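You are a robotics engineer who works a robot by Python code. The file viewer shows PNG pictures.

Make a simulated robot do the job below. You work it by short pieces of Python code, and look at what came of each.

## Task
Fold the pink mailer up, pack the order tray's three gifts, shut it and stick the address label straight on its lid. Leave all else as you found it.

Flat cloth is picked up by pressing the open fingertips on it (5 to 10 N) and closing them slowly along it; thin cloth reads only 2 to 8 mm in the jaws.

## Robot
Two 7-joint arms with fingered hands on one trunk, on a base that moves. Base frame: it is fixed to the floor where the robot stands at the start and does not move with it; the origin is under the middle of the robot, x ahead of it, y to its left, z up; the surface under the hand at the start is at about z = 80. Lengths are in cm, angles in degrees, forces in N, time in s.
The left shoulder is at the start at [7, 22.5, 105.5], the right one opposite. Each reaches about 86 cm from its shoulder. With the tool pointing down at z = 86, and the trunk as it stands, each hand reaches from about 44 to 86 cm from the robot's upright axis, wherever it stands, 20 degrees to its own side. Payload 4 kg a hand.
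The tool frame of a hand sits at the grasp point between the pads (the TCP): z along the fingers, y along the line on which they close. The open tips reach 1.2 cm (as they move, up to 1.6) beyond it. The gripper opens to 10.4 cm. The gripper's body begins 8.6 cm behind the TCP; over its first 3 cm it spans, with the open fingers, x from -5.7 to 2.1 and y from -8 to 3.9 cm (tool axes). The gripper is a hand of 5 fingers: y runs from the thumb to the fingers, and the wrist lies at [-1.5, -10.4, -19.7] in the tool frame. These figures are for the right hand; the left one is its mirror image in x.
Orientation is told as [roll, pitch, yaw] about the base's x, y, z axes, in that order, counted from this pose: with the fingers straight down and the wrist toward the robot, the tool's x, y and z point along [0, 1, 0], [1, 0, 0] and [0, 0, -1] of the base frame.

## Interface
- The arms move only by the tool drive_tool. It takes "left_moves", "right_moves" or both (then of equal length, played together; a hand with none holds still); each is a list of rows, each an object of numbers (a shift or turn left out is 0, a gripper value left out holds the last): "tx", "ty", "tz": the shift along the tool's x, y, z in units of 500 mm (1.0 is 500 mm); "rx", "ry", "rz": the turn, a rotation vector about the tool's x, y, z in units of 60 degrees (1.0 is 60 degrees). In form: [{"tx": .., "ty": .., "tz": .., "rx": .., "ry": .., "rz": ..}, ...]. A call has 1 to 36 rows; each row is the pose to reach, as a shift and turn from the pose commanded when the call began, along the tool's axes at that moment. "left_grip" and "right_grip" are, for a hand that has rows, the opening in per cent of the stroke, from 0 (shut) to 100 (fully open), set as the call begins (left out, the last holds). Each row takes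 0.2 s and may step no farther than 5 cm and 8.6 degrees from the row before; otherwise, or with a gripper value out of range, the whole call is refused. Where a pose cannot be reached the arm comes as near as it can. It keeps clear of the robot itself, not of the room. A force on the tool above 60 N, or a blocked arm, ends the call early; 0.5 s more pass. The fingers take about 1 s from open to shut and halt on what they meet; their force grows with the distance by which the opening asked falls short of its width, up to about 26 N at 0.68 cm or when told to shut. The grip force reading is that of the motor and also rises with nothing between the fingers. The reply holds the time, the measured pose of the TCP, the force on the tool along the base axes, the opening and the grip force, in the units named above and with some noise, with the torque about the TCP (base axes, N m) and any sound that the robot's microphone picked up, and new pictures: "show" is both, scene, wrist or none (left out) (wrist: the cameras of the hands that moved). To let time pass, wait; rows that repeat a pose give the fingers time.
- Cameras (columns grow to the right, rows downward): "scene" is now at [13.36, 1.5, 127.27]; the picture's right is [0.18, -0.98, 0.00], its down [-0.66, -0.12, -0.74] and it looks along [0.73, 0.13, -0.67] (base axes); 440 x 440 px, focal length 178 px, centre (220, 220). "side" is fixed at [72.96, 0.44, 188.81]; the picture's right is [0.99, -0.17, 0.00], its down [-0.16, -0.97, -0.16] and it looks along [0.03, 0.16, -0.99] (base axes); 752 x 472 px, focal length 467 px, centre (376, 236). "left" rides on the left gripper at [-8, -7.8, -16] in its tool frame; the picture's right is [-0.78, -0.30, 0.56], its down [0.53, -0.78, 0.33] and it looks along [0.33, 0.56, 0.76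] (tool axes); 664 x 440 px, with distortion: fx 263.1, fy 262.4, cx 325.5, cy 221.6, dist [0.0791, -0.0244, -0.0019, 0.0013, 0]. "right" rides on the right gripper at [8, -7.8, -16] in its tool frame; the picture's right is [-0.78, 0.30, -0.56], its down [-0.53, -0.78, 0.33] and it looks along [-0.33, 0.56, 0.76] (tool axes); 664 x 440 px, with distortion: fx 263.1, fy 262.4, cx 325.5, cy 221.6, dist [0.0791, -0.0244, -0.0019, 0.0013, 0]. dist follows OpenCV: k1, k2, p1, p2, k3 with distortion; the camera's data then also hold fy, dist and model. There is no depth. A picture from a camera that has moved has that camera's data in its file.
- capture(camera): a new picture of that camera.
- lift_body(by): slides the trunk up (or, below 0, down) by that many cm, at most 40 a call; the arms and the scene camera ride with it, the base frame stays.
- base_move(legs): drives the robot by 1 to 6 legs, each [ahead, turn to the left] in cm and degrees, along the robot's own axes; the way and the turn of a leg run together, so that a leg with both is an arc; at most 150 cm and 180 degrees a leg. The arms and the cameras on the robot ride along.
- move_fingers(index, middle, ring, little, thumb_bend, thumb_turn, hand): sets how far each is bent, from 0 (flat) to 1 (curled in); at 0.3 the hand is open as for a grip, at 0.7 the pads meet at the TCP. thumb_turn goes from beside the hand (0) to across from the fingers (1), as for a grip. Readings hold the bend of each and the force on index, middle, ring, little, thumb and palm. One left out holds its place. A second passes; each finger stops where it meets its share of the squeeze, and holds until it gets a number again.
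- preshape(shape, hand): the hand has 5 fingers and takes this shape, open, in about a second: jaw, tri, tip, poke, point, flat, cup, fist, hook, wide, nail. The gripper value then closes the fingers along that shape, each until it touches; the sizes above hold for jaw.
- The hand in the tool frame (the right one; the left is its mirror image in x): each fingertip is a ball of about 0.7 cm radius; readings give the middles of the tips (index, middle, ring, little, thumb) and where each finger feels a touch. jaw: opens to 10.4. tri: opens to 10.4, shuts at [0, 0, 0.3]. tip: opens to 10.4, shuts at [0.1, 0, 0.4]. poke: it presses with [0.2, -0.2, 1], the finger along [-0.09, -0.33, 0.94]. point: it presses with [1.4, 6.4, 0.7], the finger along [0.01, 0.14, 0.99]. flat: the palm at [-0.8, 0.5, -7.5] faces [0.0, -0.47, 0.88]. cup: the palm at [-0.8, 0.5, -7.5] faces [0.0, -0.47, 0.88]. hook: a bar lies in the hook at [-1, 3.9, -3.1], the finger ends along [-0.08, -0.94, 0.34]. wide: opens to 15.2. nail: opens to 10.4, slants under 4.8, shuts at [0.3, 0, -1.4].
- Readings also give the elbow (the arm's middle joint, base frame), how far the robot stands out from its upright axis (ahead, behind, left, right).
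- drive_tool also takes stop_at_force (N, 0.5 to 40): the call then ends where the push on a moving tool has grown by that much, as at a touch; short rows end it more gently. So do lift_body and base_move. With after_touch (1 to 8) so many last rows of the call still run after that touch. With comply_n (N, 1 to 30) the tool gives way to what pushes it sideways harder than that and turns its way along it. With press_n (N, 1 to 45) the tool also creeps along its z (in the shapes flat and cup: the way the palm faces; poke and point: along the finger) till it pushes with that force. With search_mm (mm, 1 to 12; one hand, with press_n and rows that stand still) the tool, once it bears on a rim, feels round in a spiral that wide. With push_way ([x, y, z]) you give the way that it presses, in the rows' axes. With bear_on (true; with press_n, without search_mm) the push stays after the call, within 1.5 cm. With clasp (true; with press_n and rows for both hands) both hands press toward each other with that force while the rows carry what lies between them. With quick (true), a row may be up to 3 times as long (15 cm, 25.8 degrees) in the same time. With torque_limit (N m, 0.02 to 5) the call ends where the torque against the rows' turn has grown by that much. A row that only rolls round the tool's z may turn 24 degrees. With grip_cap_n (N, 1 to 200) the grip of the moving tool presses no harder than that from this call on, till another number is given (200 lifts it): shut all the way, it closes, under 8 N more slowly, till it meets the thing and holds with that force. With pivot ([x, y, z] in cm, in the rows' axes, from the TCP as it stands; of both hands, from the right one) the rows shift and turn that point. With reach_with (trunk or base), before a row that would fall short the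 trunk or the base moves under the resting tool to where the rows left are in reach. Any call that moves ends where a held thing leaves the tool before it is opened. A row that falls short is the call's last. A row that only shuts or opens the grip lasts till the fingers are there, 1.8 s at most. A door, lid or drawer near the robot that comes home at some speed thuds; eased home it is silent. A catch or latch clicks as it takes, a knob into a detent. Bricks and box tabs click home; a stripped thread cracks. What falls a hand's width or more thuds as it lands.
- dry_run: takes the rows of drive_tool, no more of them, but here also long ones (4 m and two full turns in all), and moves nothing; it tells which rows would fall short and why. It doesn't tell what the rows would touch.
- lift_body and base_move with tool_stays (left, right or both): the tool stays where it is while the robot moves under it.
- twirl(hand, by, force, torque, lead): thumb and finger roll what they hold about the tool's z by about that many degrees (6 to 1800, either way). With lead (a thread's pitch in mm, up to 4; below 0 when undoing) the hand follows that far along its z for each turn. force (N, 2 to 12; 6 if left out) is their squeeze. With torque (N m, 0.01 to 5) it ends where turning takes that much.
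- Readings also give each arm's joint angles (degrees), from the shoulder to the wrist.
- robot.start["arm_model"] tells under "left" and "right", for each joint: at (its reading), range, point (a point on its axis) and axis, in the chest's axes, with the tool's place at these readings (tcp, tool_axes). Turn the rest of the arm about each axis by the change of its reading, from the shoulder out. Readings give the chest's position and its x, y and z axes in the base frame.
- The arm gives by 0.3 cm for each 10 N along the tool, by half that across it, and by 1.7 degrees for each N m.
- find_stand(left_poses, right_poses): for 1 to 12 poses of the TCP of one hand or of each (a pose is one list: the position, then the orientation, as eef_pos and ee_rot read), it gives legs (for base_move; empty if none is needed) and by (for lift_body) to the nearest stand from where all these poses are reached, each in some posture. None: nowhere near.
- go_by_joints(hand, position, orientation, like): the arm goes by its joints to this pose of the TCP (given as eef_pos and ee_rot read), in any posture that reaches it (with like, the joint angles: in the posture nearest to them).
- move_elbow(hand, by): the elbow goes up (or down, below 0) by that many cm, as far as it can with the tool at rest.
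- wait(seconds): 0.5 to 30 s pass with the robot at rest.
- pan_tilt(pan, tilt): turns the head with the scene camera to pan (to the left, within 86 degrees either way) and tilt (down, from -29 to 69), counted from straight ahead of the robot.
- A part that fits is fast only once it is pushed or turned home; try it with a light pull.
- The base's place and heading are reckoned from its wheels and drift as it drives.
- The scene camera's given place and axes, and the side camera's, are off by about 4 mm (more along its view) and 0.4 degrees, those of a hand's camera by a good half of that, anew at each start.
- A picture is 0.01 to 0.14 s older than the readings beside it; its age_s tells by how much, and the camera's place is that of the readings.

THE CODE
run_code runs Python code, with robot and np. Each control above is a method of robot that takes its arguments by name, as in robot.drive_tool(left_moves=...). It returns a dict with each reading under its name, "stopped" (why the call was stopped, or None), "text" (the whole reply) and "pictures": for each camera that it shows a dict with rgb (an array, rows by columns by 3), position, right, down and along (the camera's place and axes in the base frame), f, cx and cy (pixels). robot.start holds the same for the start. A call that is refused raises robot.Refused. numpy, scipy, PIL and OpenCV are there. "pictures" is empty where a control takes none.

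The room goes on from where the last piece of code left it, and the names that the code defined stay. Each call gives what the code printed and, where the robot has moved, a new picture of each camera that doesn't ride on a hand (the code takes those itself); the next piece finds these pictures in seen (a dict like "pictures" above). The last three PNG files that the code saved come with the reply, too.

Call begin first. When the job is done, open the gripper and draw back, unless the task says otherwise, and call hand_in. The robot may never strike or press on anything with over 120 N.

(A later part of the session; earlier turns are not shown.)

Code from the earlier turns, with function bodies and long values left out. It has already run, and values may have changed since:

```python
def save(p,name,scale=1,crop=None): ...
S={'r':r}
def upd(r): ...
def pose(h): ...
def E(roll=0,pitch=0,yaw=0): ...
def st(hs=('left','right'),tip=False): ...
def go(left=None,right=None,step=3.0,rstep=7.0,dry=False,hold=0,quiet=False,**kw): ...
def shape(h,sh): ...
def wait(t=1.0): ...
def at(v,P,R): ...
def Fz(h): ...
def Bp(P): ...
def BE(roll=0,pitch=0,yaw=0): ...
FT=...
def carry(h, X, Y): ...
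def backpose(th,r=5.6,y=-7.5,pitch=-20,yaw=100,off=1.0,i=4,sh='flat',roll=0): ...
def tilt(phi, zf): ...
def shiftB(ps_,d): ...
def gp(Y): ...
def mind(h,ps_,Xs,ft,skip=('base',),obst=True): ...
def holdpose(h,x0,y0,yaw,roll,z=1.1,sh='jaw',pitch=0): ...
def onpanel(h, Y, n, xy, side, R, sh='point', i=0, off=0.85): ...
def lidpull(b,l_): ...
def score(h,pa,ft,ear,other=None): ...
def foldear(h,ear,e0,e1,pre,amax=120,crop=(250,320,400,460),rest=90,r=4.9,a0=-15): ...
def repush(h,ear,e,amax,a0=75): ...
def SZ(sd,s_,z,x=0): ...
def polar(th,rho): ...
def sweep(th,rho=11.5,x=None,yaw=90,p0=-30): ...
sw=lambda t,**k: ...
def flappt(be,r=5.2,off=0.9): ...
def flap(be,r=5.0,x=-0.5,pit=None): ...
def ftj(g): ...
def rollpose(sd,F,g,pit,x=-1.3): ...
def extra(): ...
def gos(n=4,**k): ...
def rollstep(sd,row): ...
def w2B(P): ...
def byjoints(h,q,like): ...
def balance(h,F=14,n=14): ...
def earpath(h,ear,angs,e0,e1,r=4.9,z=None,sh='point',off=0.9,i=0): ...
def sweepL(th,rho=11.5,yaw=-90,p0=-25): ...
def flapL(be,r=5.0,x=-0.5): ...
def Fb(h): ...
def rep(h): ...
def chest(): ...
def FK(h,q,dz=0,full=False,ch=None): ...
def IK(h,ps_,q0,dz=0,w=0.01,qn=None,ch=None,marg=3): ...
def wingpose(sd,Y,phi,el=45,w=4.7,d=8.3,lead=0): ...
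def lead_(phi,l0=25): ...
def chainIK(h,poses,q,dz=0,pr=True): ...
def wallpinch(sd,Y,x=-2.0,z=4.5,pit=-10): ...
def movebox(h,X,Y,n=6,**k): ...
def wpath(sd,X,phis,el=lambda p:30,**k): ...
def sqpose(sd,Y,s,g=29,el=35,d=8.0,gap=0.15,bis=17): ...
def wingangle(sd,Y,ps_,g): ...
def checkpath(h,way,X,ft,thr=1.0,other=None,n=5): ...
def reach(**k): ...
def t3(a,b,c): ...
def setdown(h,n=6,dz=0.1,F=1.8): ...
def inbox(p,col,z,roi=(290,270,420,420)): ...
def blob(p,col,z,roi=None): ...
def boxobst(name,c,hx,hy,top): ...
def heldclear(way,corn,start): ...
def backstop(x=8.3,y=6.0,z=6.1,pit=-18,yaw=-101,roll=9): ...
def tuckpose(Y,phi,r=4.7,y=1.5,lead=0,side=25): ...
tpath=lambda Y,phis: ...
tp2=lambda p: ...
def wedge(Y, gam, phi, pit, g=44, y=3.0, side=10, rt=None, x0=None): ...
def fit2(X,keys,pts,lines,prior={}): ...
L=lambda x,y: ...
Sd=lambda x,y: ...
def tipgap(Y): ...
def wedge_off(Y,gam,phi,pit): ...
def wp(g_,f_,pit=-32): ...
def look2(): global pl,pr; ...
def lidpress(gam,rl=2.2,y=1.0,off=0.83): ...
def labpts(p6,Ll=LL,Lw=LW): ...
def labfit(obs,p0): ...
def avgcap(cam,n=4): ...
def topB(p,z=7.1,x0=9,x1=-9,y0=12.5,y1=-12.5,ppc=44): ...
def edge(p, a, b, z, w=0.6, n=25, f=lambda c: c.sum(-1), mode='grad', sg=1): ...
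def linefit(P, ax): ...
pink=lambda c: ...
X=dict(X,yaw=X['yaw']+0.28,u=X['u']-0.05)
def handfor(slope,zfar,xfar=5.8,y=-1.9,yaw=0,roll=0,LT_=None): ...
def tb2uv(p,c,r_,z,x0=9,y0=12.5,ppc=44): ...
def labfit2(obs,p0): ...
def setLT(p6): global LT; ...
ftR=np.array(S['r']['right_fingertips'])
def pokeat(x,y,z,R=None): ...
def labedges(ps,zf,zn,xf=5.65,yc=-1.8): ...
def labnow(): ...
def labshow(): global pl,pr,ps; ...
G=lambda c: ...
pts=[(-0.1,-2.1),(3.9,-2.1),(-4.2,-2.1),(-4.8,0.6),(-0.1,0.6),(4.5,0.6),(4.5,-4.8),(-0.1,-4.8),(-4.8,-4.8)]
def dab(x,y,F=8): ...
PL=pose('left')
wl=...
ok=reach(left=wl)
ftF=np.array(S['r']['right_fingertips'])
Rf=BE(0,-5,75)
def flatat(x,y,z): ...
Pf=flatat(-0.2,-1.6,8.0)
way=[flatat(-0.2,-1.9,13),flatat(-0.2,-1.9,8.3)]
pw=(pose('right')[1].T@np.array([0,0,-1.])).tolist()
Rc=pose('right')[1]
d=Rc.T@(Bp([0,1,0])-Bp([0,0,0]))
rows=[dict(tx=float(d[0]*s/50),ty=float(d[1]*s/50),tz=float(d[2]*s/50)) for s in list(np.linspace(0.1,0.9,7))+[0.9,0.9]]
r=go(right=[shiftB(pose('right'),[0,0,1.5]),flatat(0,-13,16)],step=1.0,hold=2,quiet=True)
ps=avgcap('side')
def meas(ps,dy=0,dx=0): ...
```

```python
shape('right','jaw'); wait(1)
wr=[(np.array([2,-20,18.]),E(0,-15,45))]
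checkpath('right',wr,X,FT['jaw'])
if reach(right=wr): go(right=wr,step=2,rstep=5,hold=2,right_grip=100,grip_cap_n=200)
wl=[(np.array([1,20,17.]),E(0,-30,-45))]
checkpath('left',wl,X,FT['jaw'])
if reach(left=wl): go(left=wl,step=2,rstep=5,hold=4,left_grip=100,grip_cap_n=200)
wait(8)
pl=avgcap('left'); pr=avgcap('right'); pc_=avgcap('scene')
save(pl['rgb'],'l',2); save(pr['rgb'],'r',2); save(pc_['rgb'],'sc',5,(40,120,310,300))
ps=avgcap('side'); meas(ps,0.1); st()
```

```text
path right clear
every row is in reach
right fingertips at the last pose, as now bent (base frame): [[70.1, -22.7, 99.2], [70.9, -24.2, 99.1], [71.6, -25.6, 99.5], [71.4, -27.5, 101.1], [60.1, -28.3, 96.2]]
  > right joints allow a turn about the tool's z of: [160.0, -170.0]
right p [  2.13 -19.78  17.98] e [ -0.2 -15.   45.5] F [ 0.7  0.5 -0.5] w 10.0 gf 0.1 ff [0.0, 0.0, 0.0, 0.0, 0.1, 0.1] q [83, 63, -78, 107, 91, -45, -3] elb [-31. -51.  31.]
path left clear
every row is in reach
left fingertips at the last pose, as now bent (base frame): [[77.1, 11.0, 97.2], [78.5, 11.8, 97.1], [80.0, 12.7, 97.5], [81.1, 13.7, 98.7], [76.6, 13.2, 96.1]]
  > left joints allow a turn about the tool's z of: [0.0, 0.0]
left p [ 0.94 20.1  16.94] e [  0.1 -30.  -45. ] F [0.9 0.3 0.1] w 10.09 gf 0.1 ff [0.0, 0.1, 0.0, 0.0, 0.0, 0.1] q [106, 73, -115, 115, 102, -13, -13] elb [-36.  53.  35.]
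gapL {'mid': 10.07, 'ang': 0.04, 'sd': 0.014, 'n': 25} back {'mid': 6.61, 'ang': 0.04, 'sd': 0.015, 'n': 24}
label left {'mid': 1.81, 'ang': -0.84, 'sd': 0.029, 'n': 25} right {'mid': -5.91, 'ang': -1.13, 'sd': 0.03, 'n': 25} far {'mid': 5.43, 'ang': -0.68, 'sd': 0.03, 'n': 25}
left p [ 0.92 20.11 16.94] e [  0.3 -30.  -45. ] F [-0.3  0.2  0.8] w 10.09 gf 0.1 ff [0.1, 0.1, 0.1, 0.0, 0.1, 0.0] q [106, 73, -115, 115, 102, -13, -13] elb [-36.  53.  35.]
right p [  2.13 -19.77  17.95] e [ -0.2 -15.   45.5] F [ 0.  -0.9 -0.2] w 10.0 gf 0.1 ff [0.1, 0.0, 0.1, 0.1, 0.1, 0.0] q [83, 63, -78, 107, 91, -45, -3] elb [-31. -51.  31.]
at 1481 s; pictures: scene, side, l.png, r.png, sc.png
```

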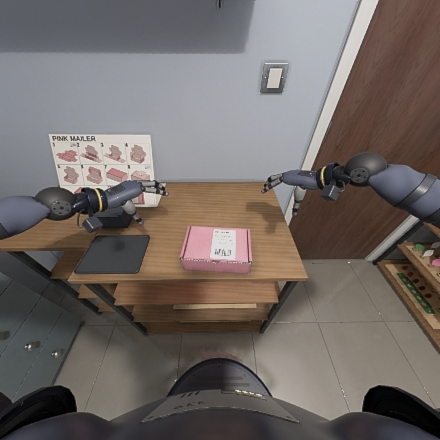

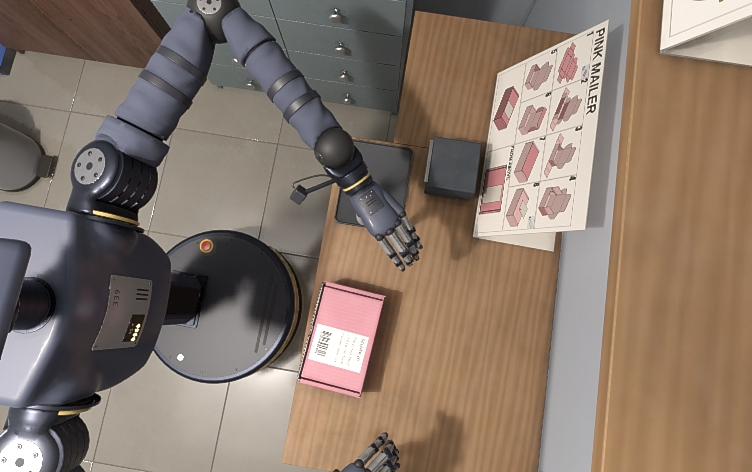

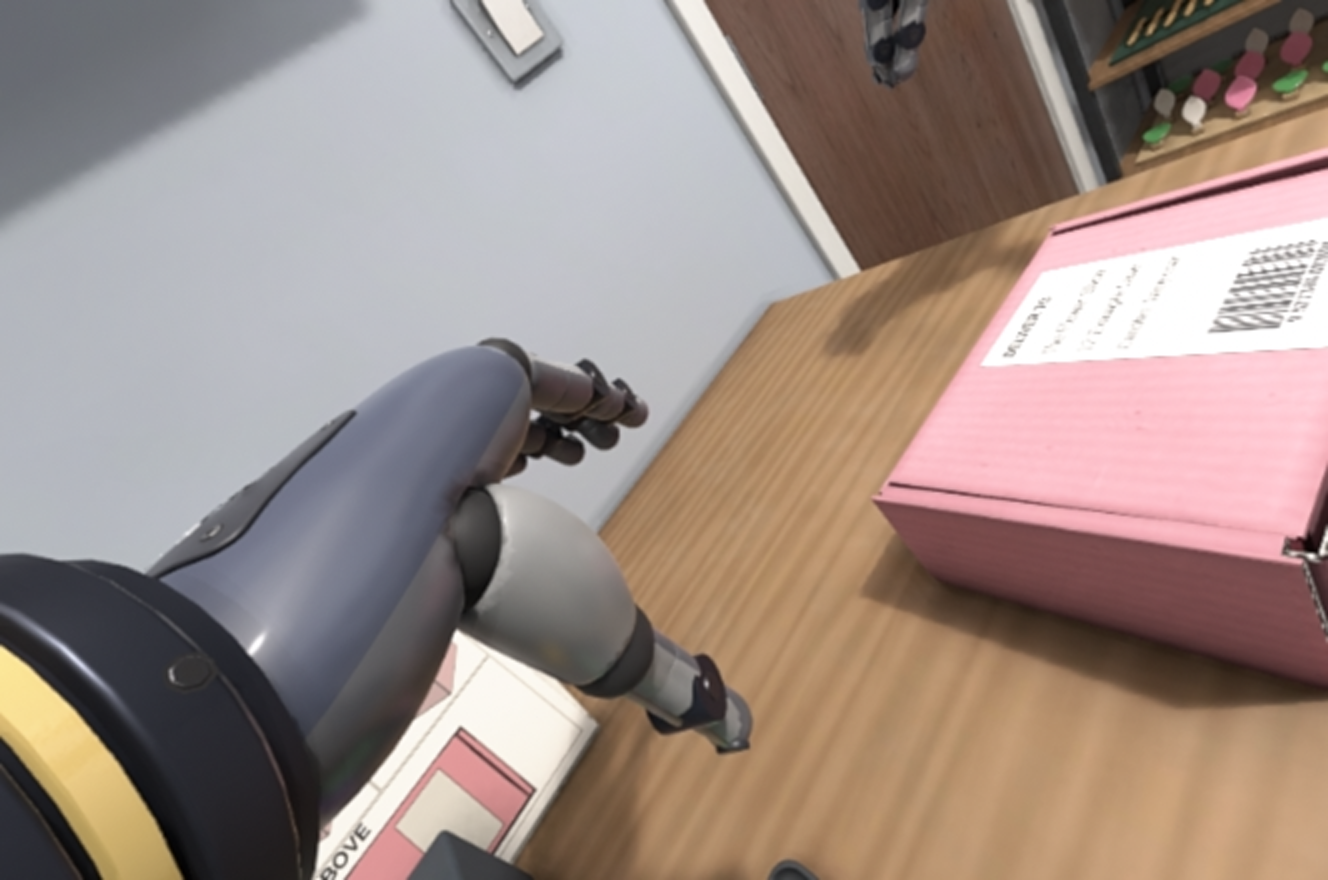

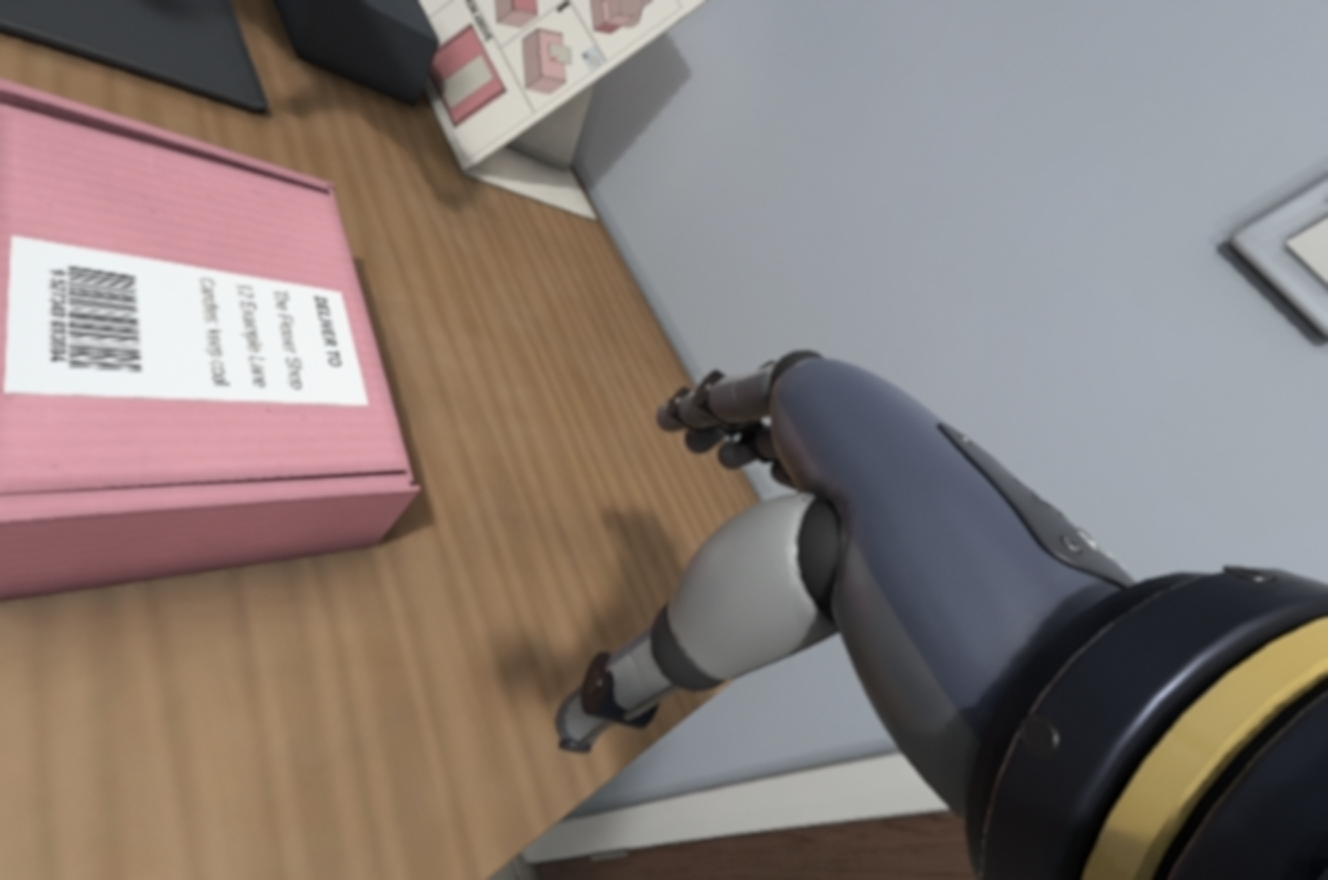

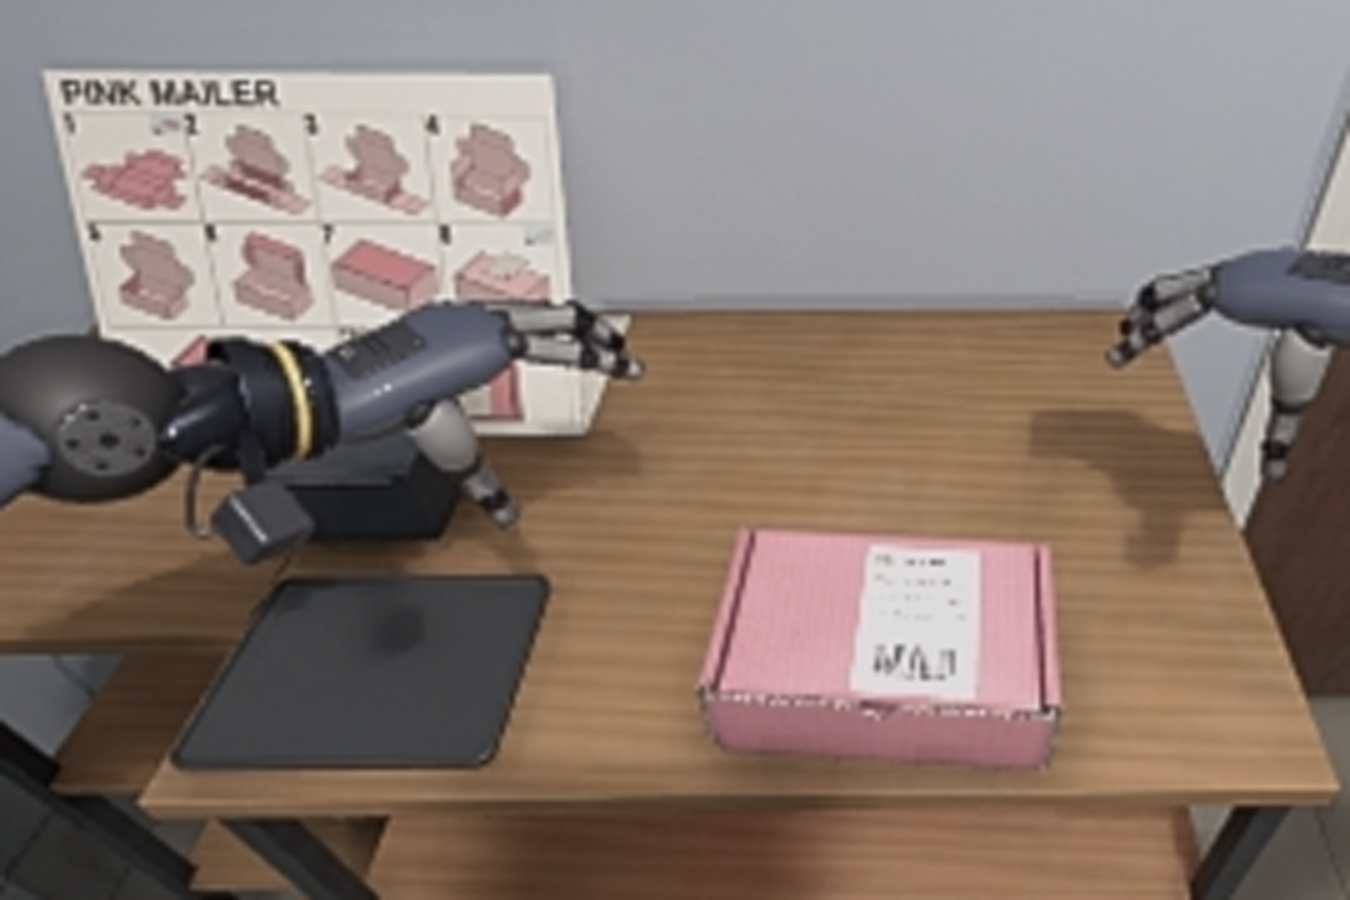

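```python
r=upd(robot.lift_body(by=12)); print(r['stopped']); wait(3)
ps=avgcap('side'); p0=robot.start['pictures']['side']
a=p0['rgb'][0:472,260:640]; b=ps['rgb'][0:472,260:640]
save(np.concatenate([a,b],1),'cmp',2); meas(ps,0.1); st()
```

```text
None
gapL {'mid': 10.07, 'ang': 0.09, 'sd': 0.012, 'n': 24} back {'mid': 6.61, 'ang': 0.0, 'sd': 0.018, 'n': 24}
label left {'mid': 1.8, 'ang': -0.79, 'sd': 0.028, 'n': 25} right {'mid': -5.91, 'ang': -1.13, 'sd': 0.03, 'n': 25} far {'mid': 5.43, 'ang': -0.65, 'sd': 0.029, 'n': 25}
left p [ 0.96 20.15 29.03] e [  0.3 -30.  -44.9] F [0.4 0.4 0. ] w 10.09 gf 0.1 ff [0.0, 0.0, 0.0, 0.1, 0.1, 0.0] q [106, 73, -115, 115, 103, -13, -14] elb [-35.  53.  46.]
right p [  2.05 -19.83  29.95] e [ -0.2 -15.   45.5] F [ 0.7 -0.2 -0.2] w 10.0 gf 0.0 ff [0.0, 0.1, 0.0, 0.0, 0.0, 0.1] q [84, 63, -79, 107, 92, -45, -3] elb [-31. -51.  43.]
at 1486 s; pictures: scene, side, cmp.png
```

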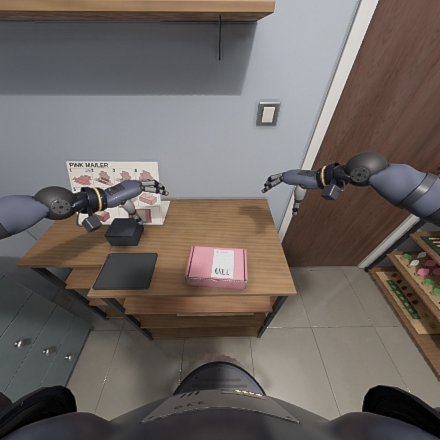

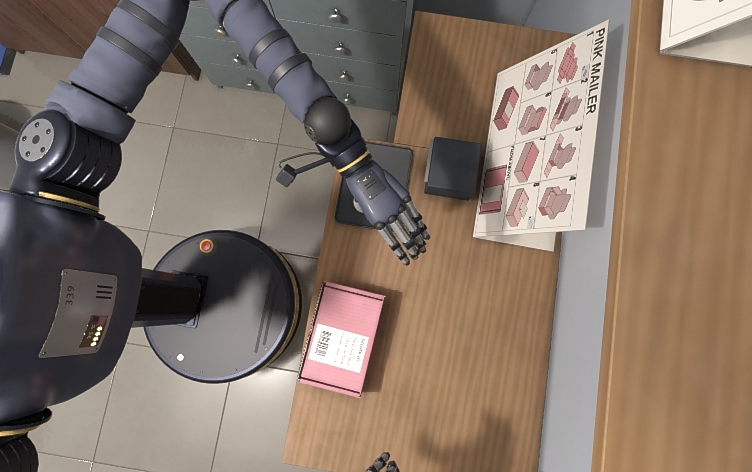

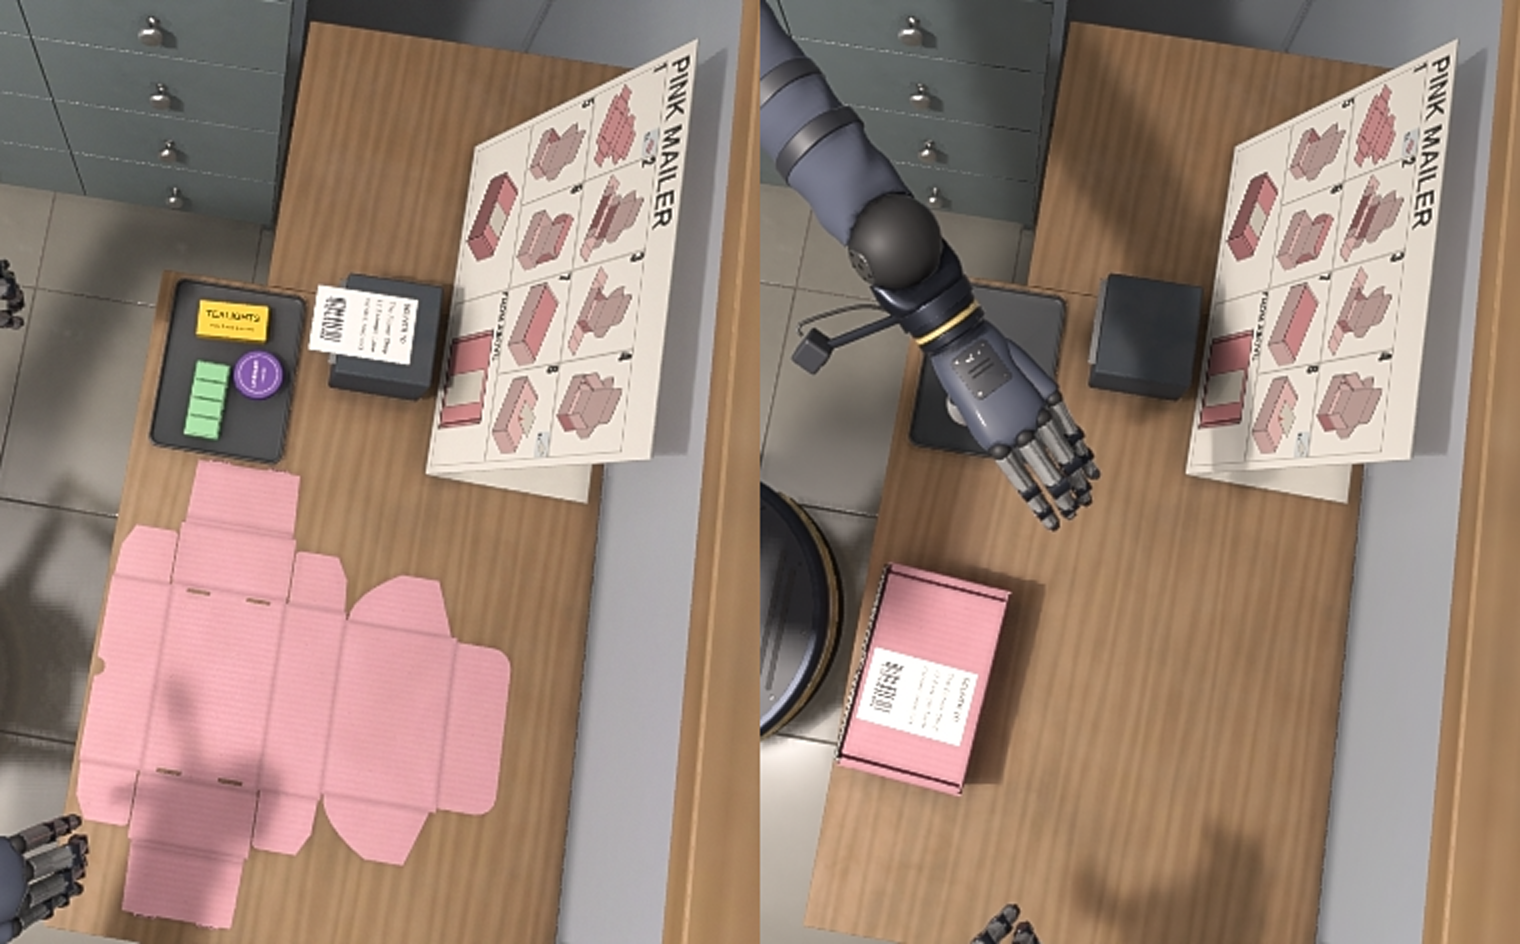

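Request:
hand_in()

```text
Handed in.
```

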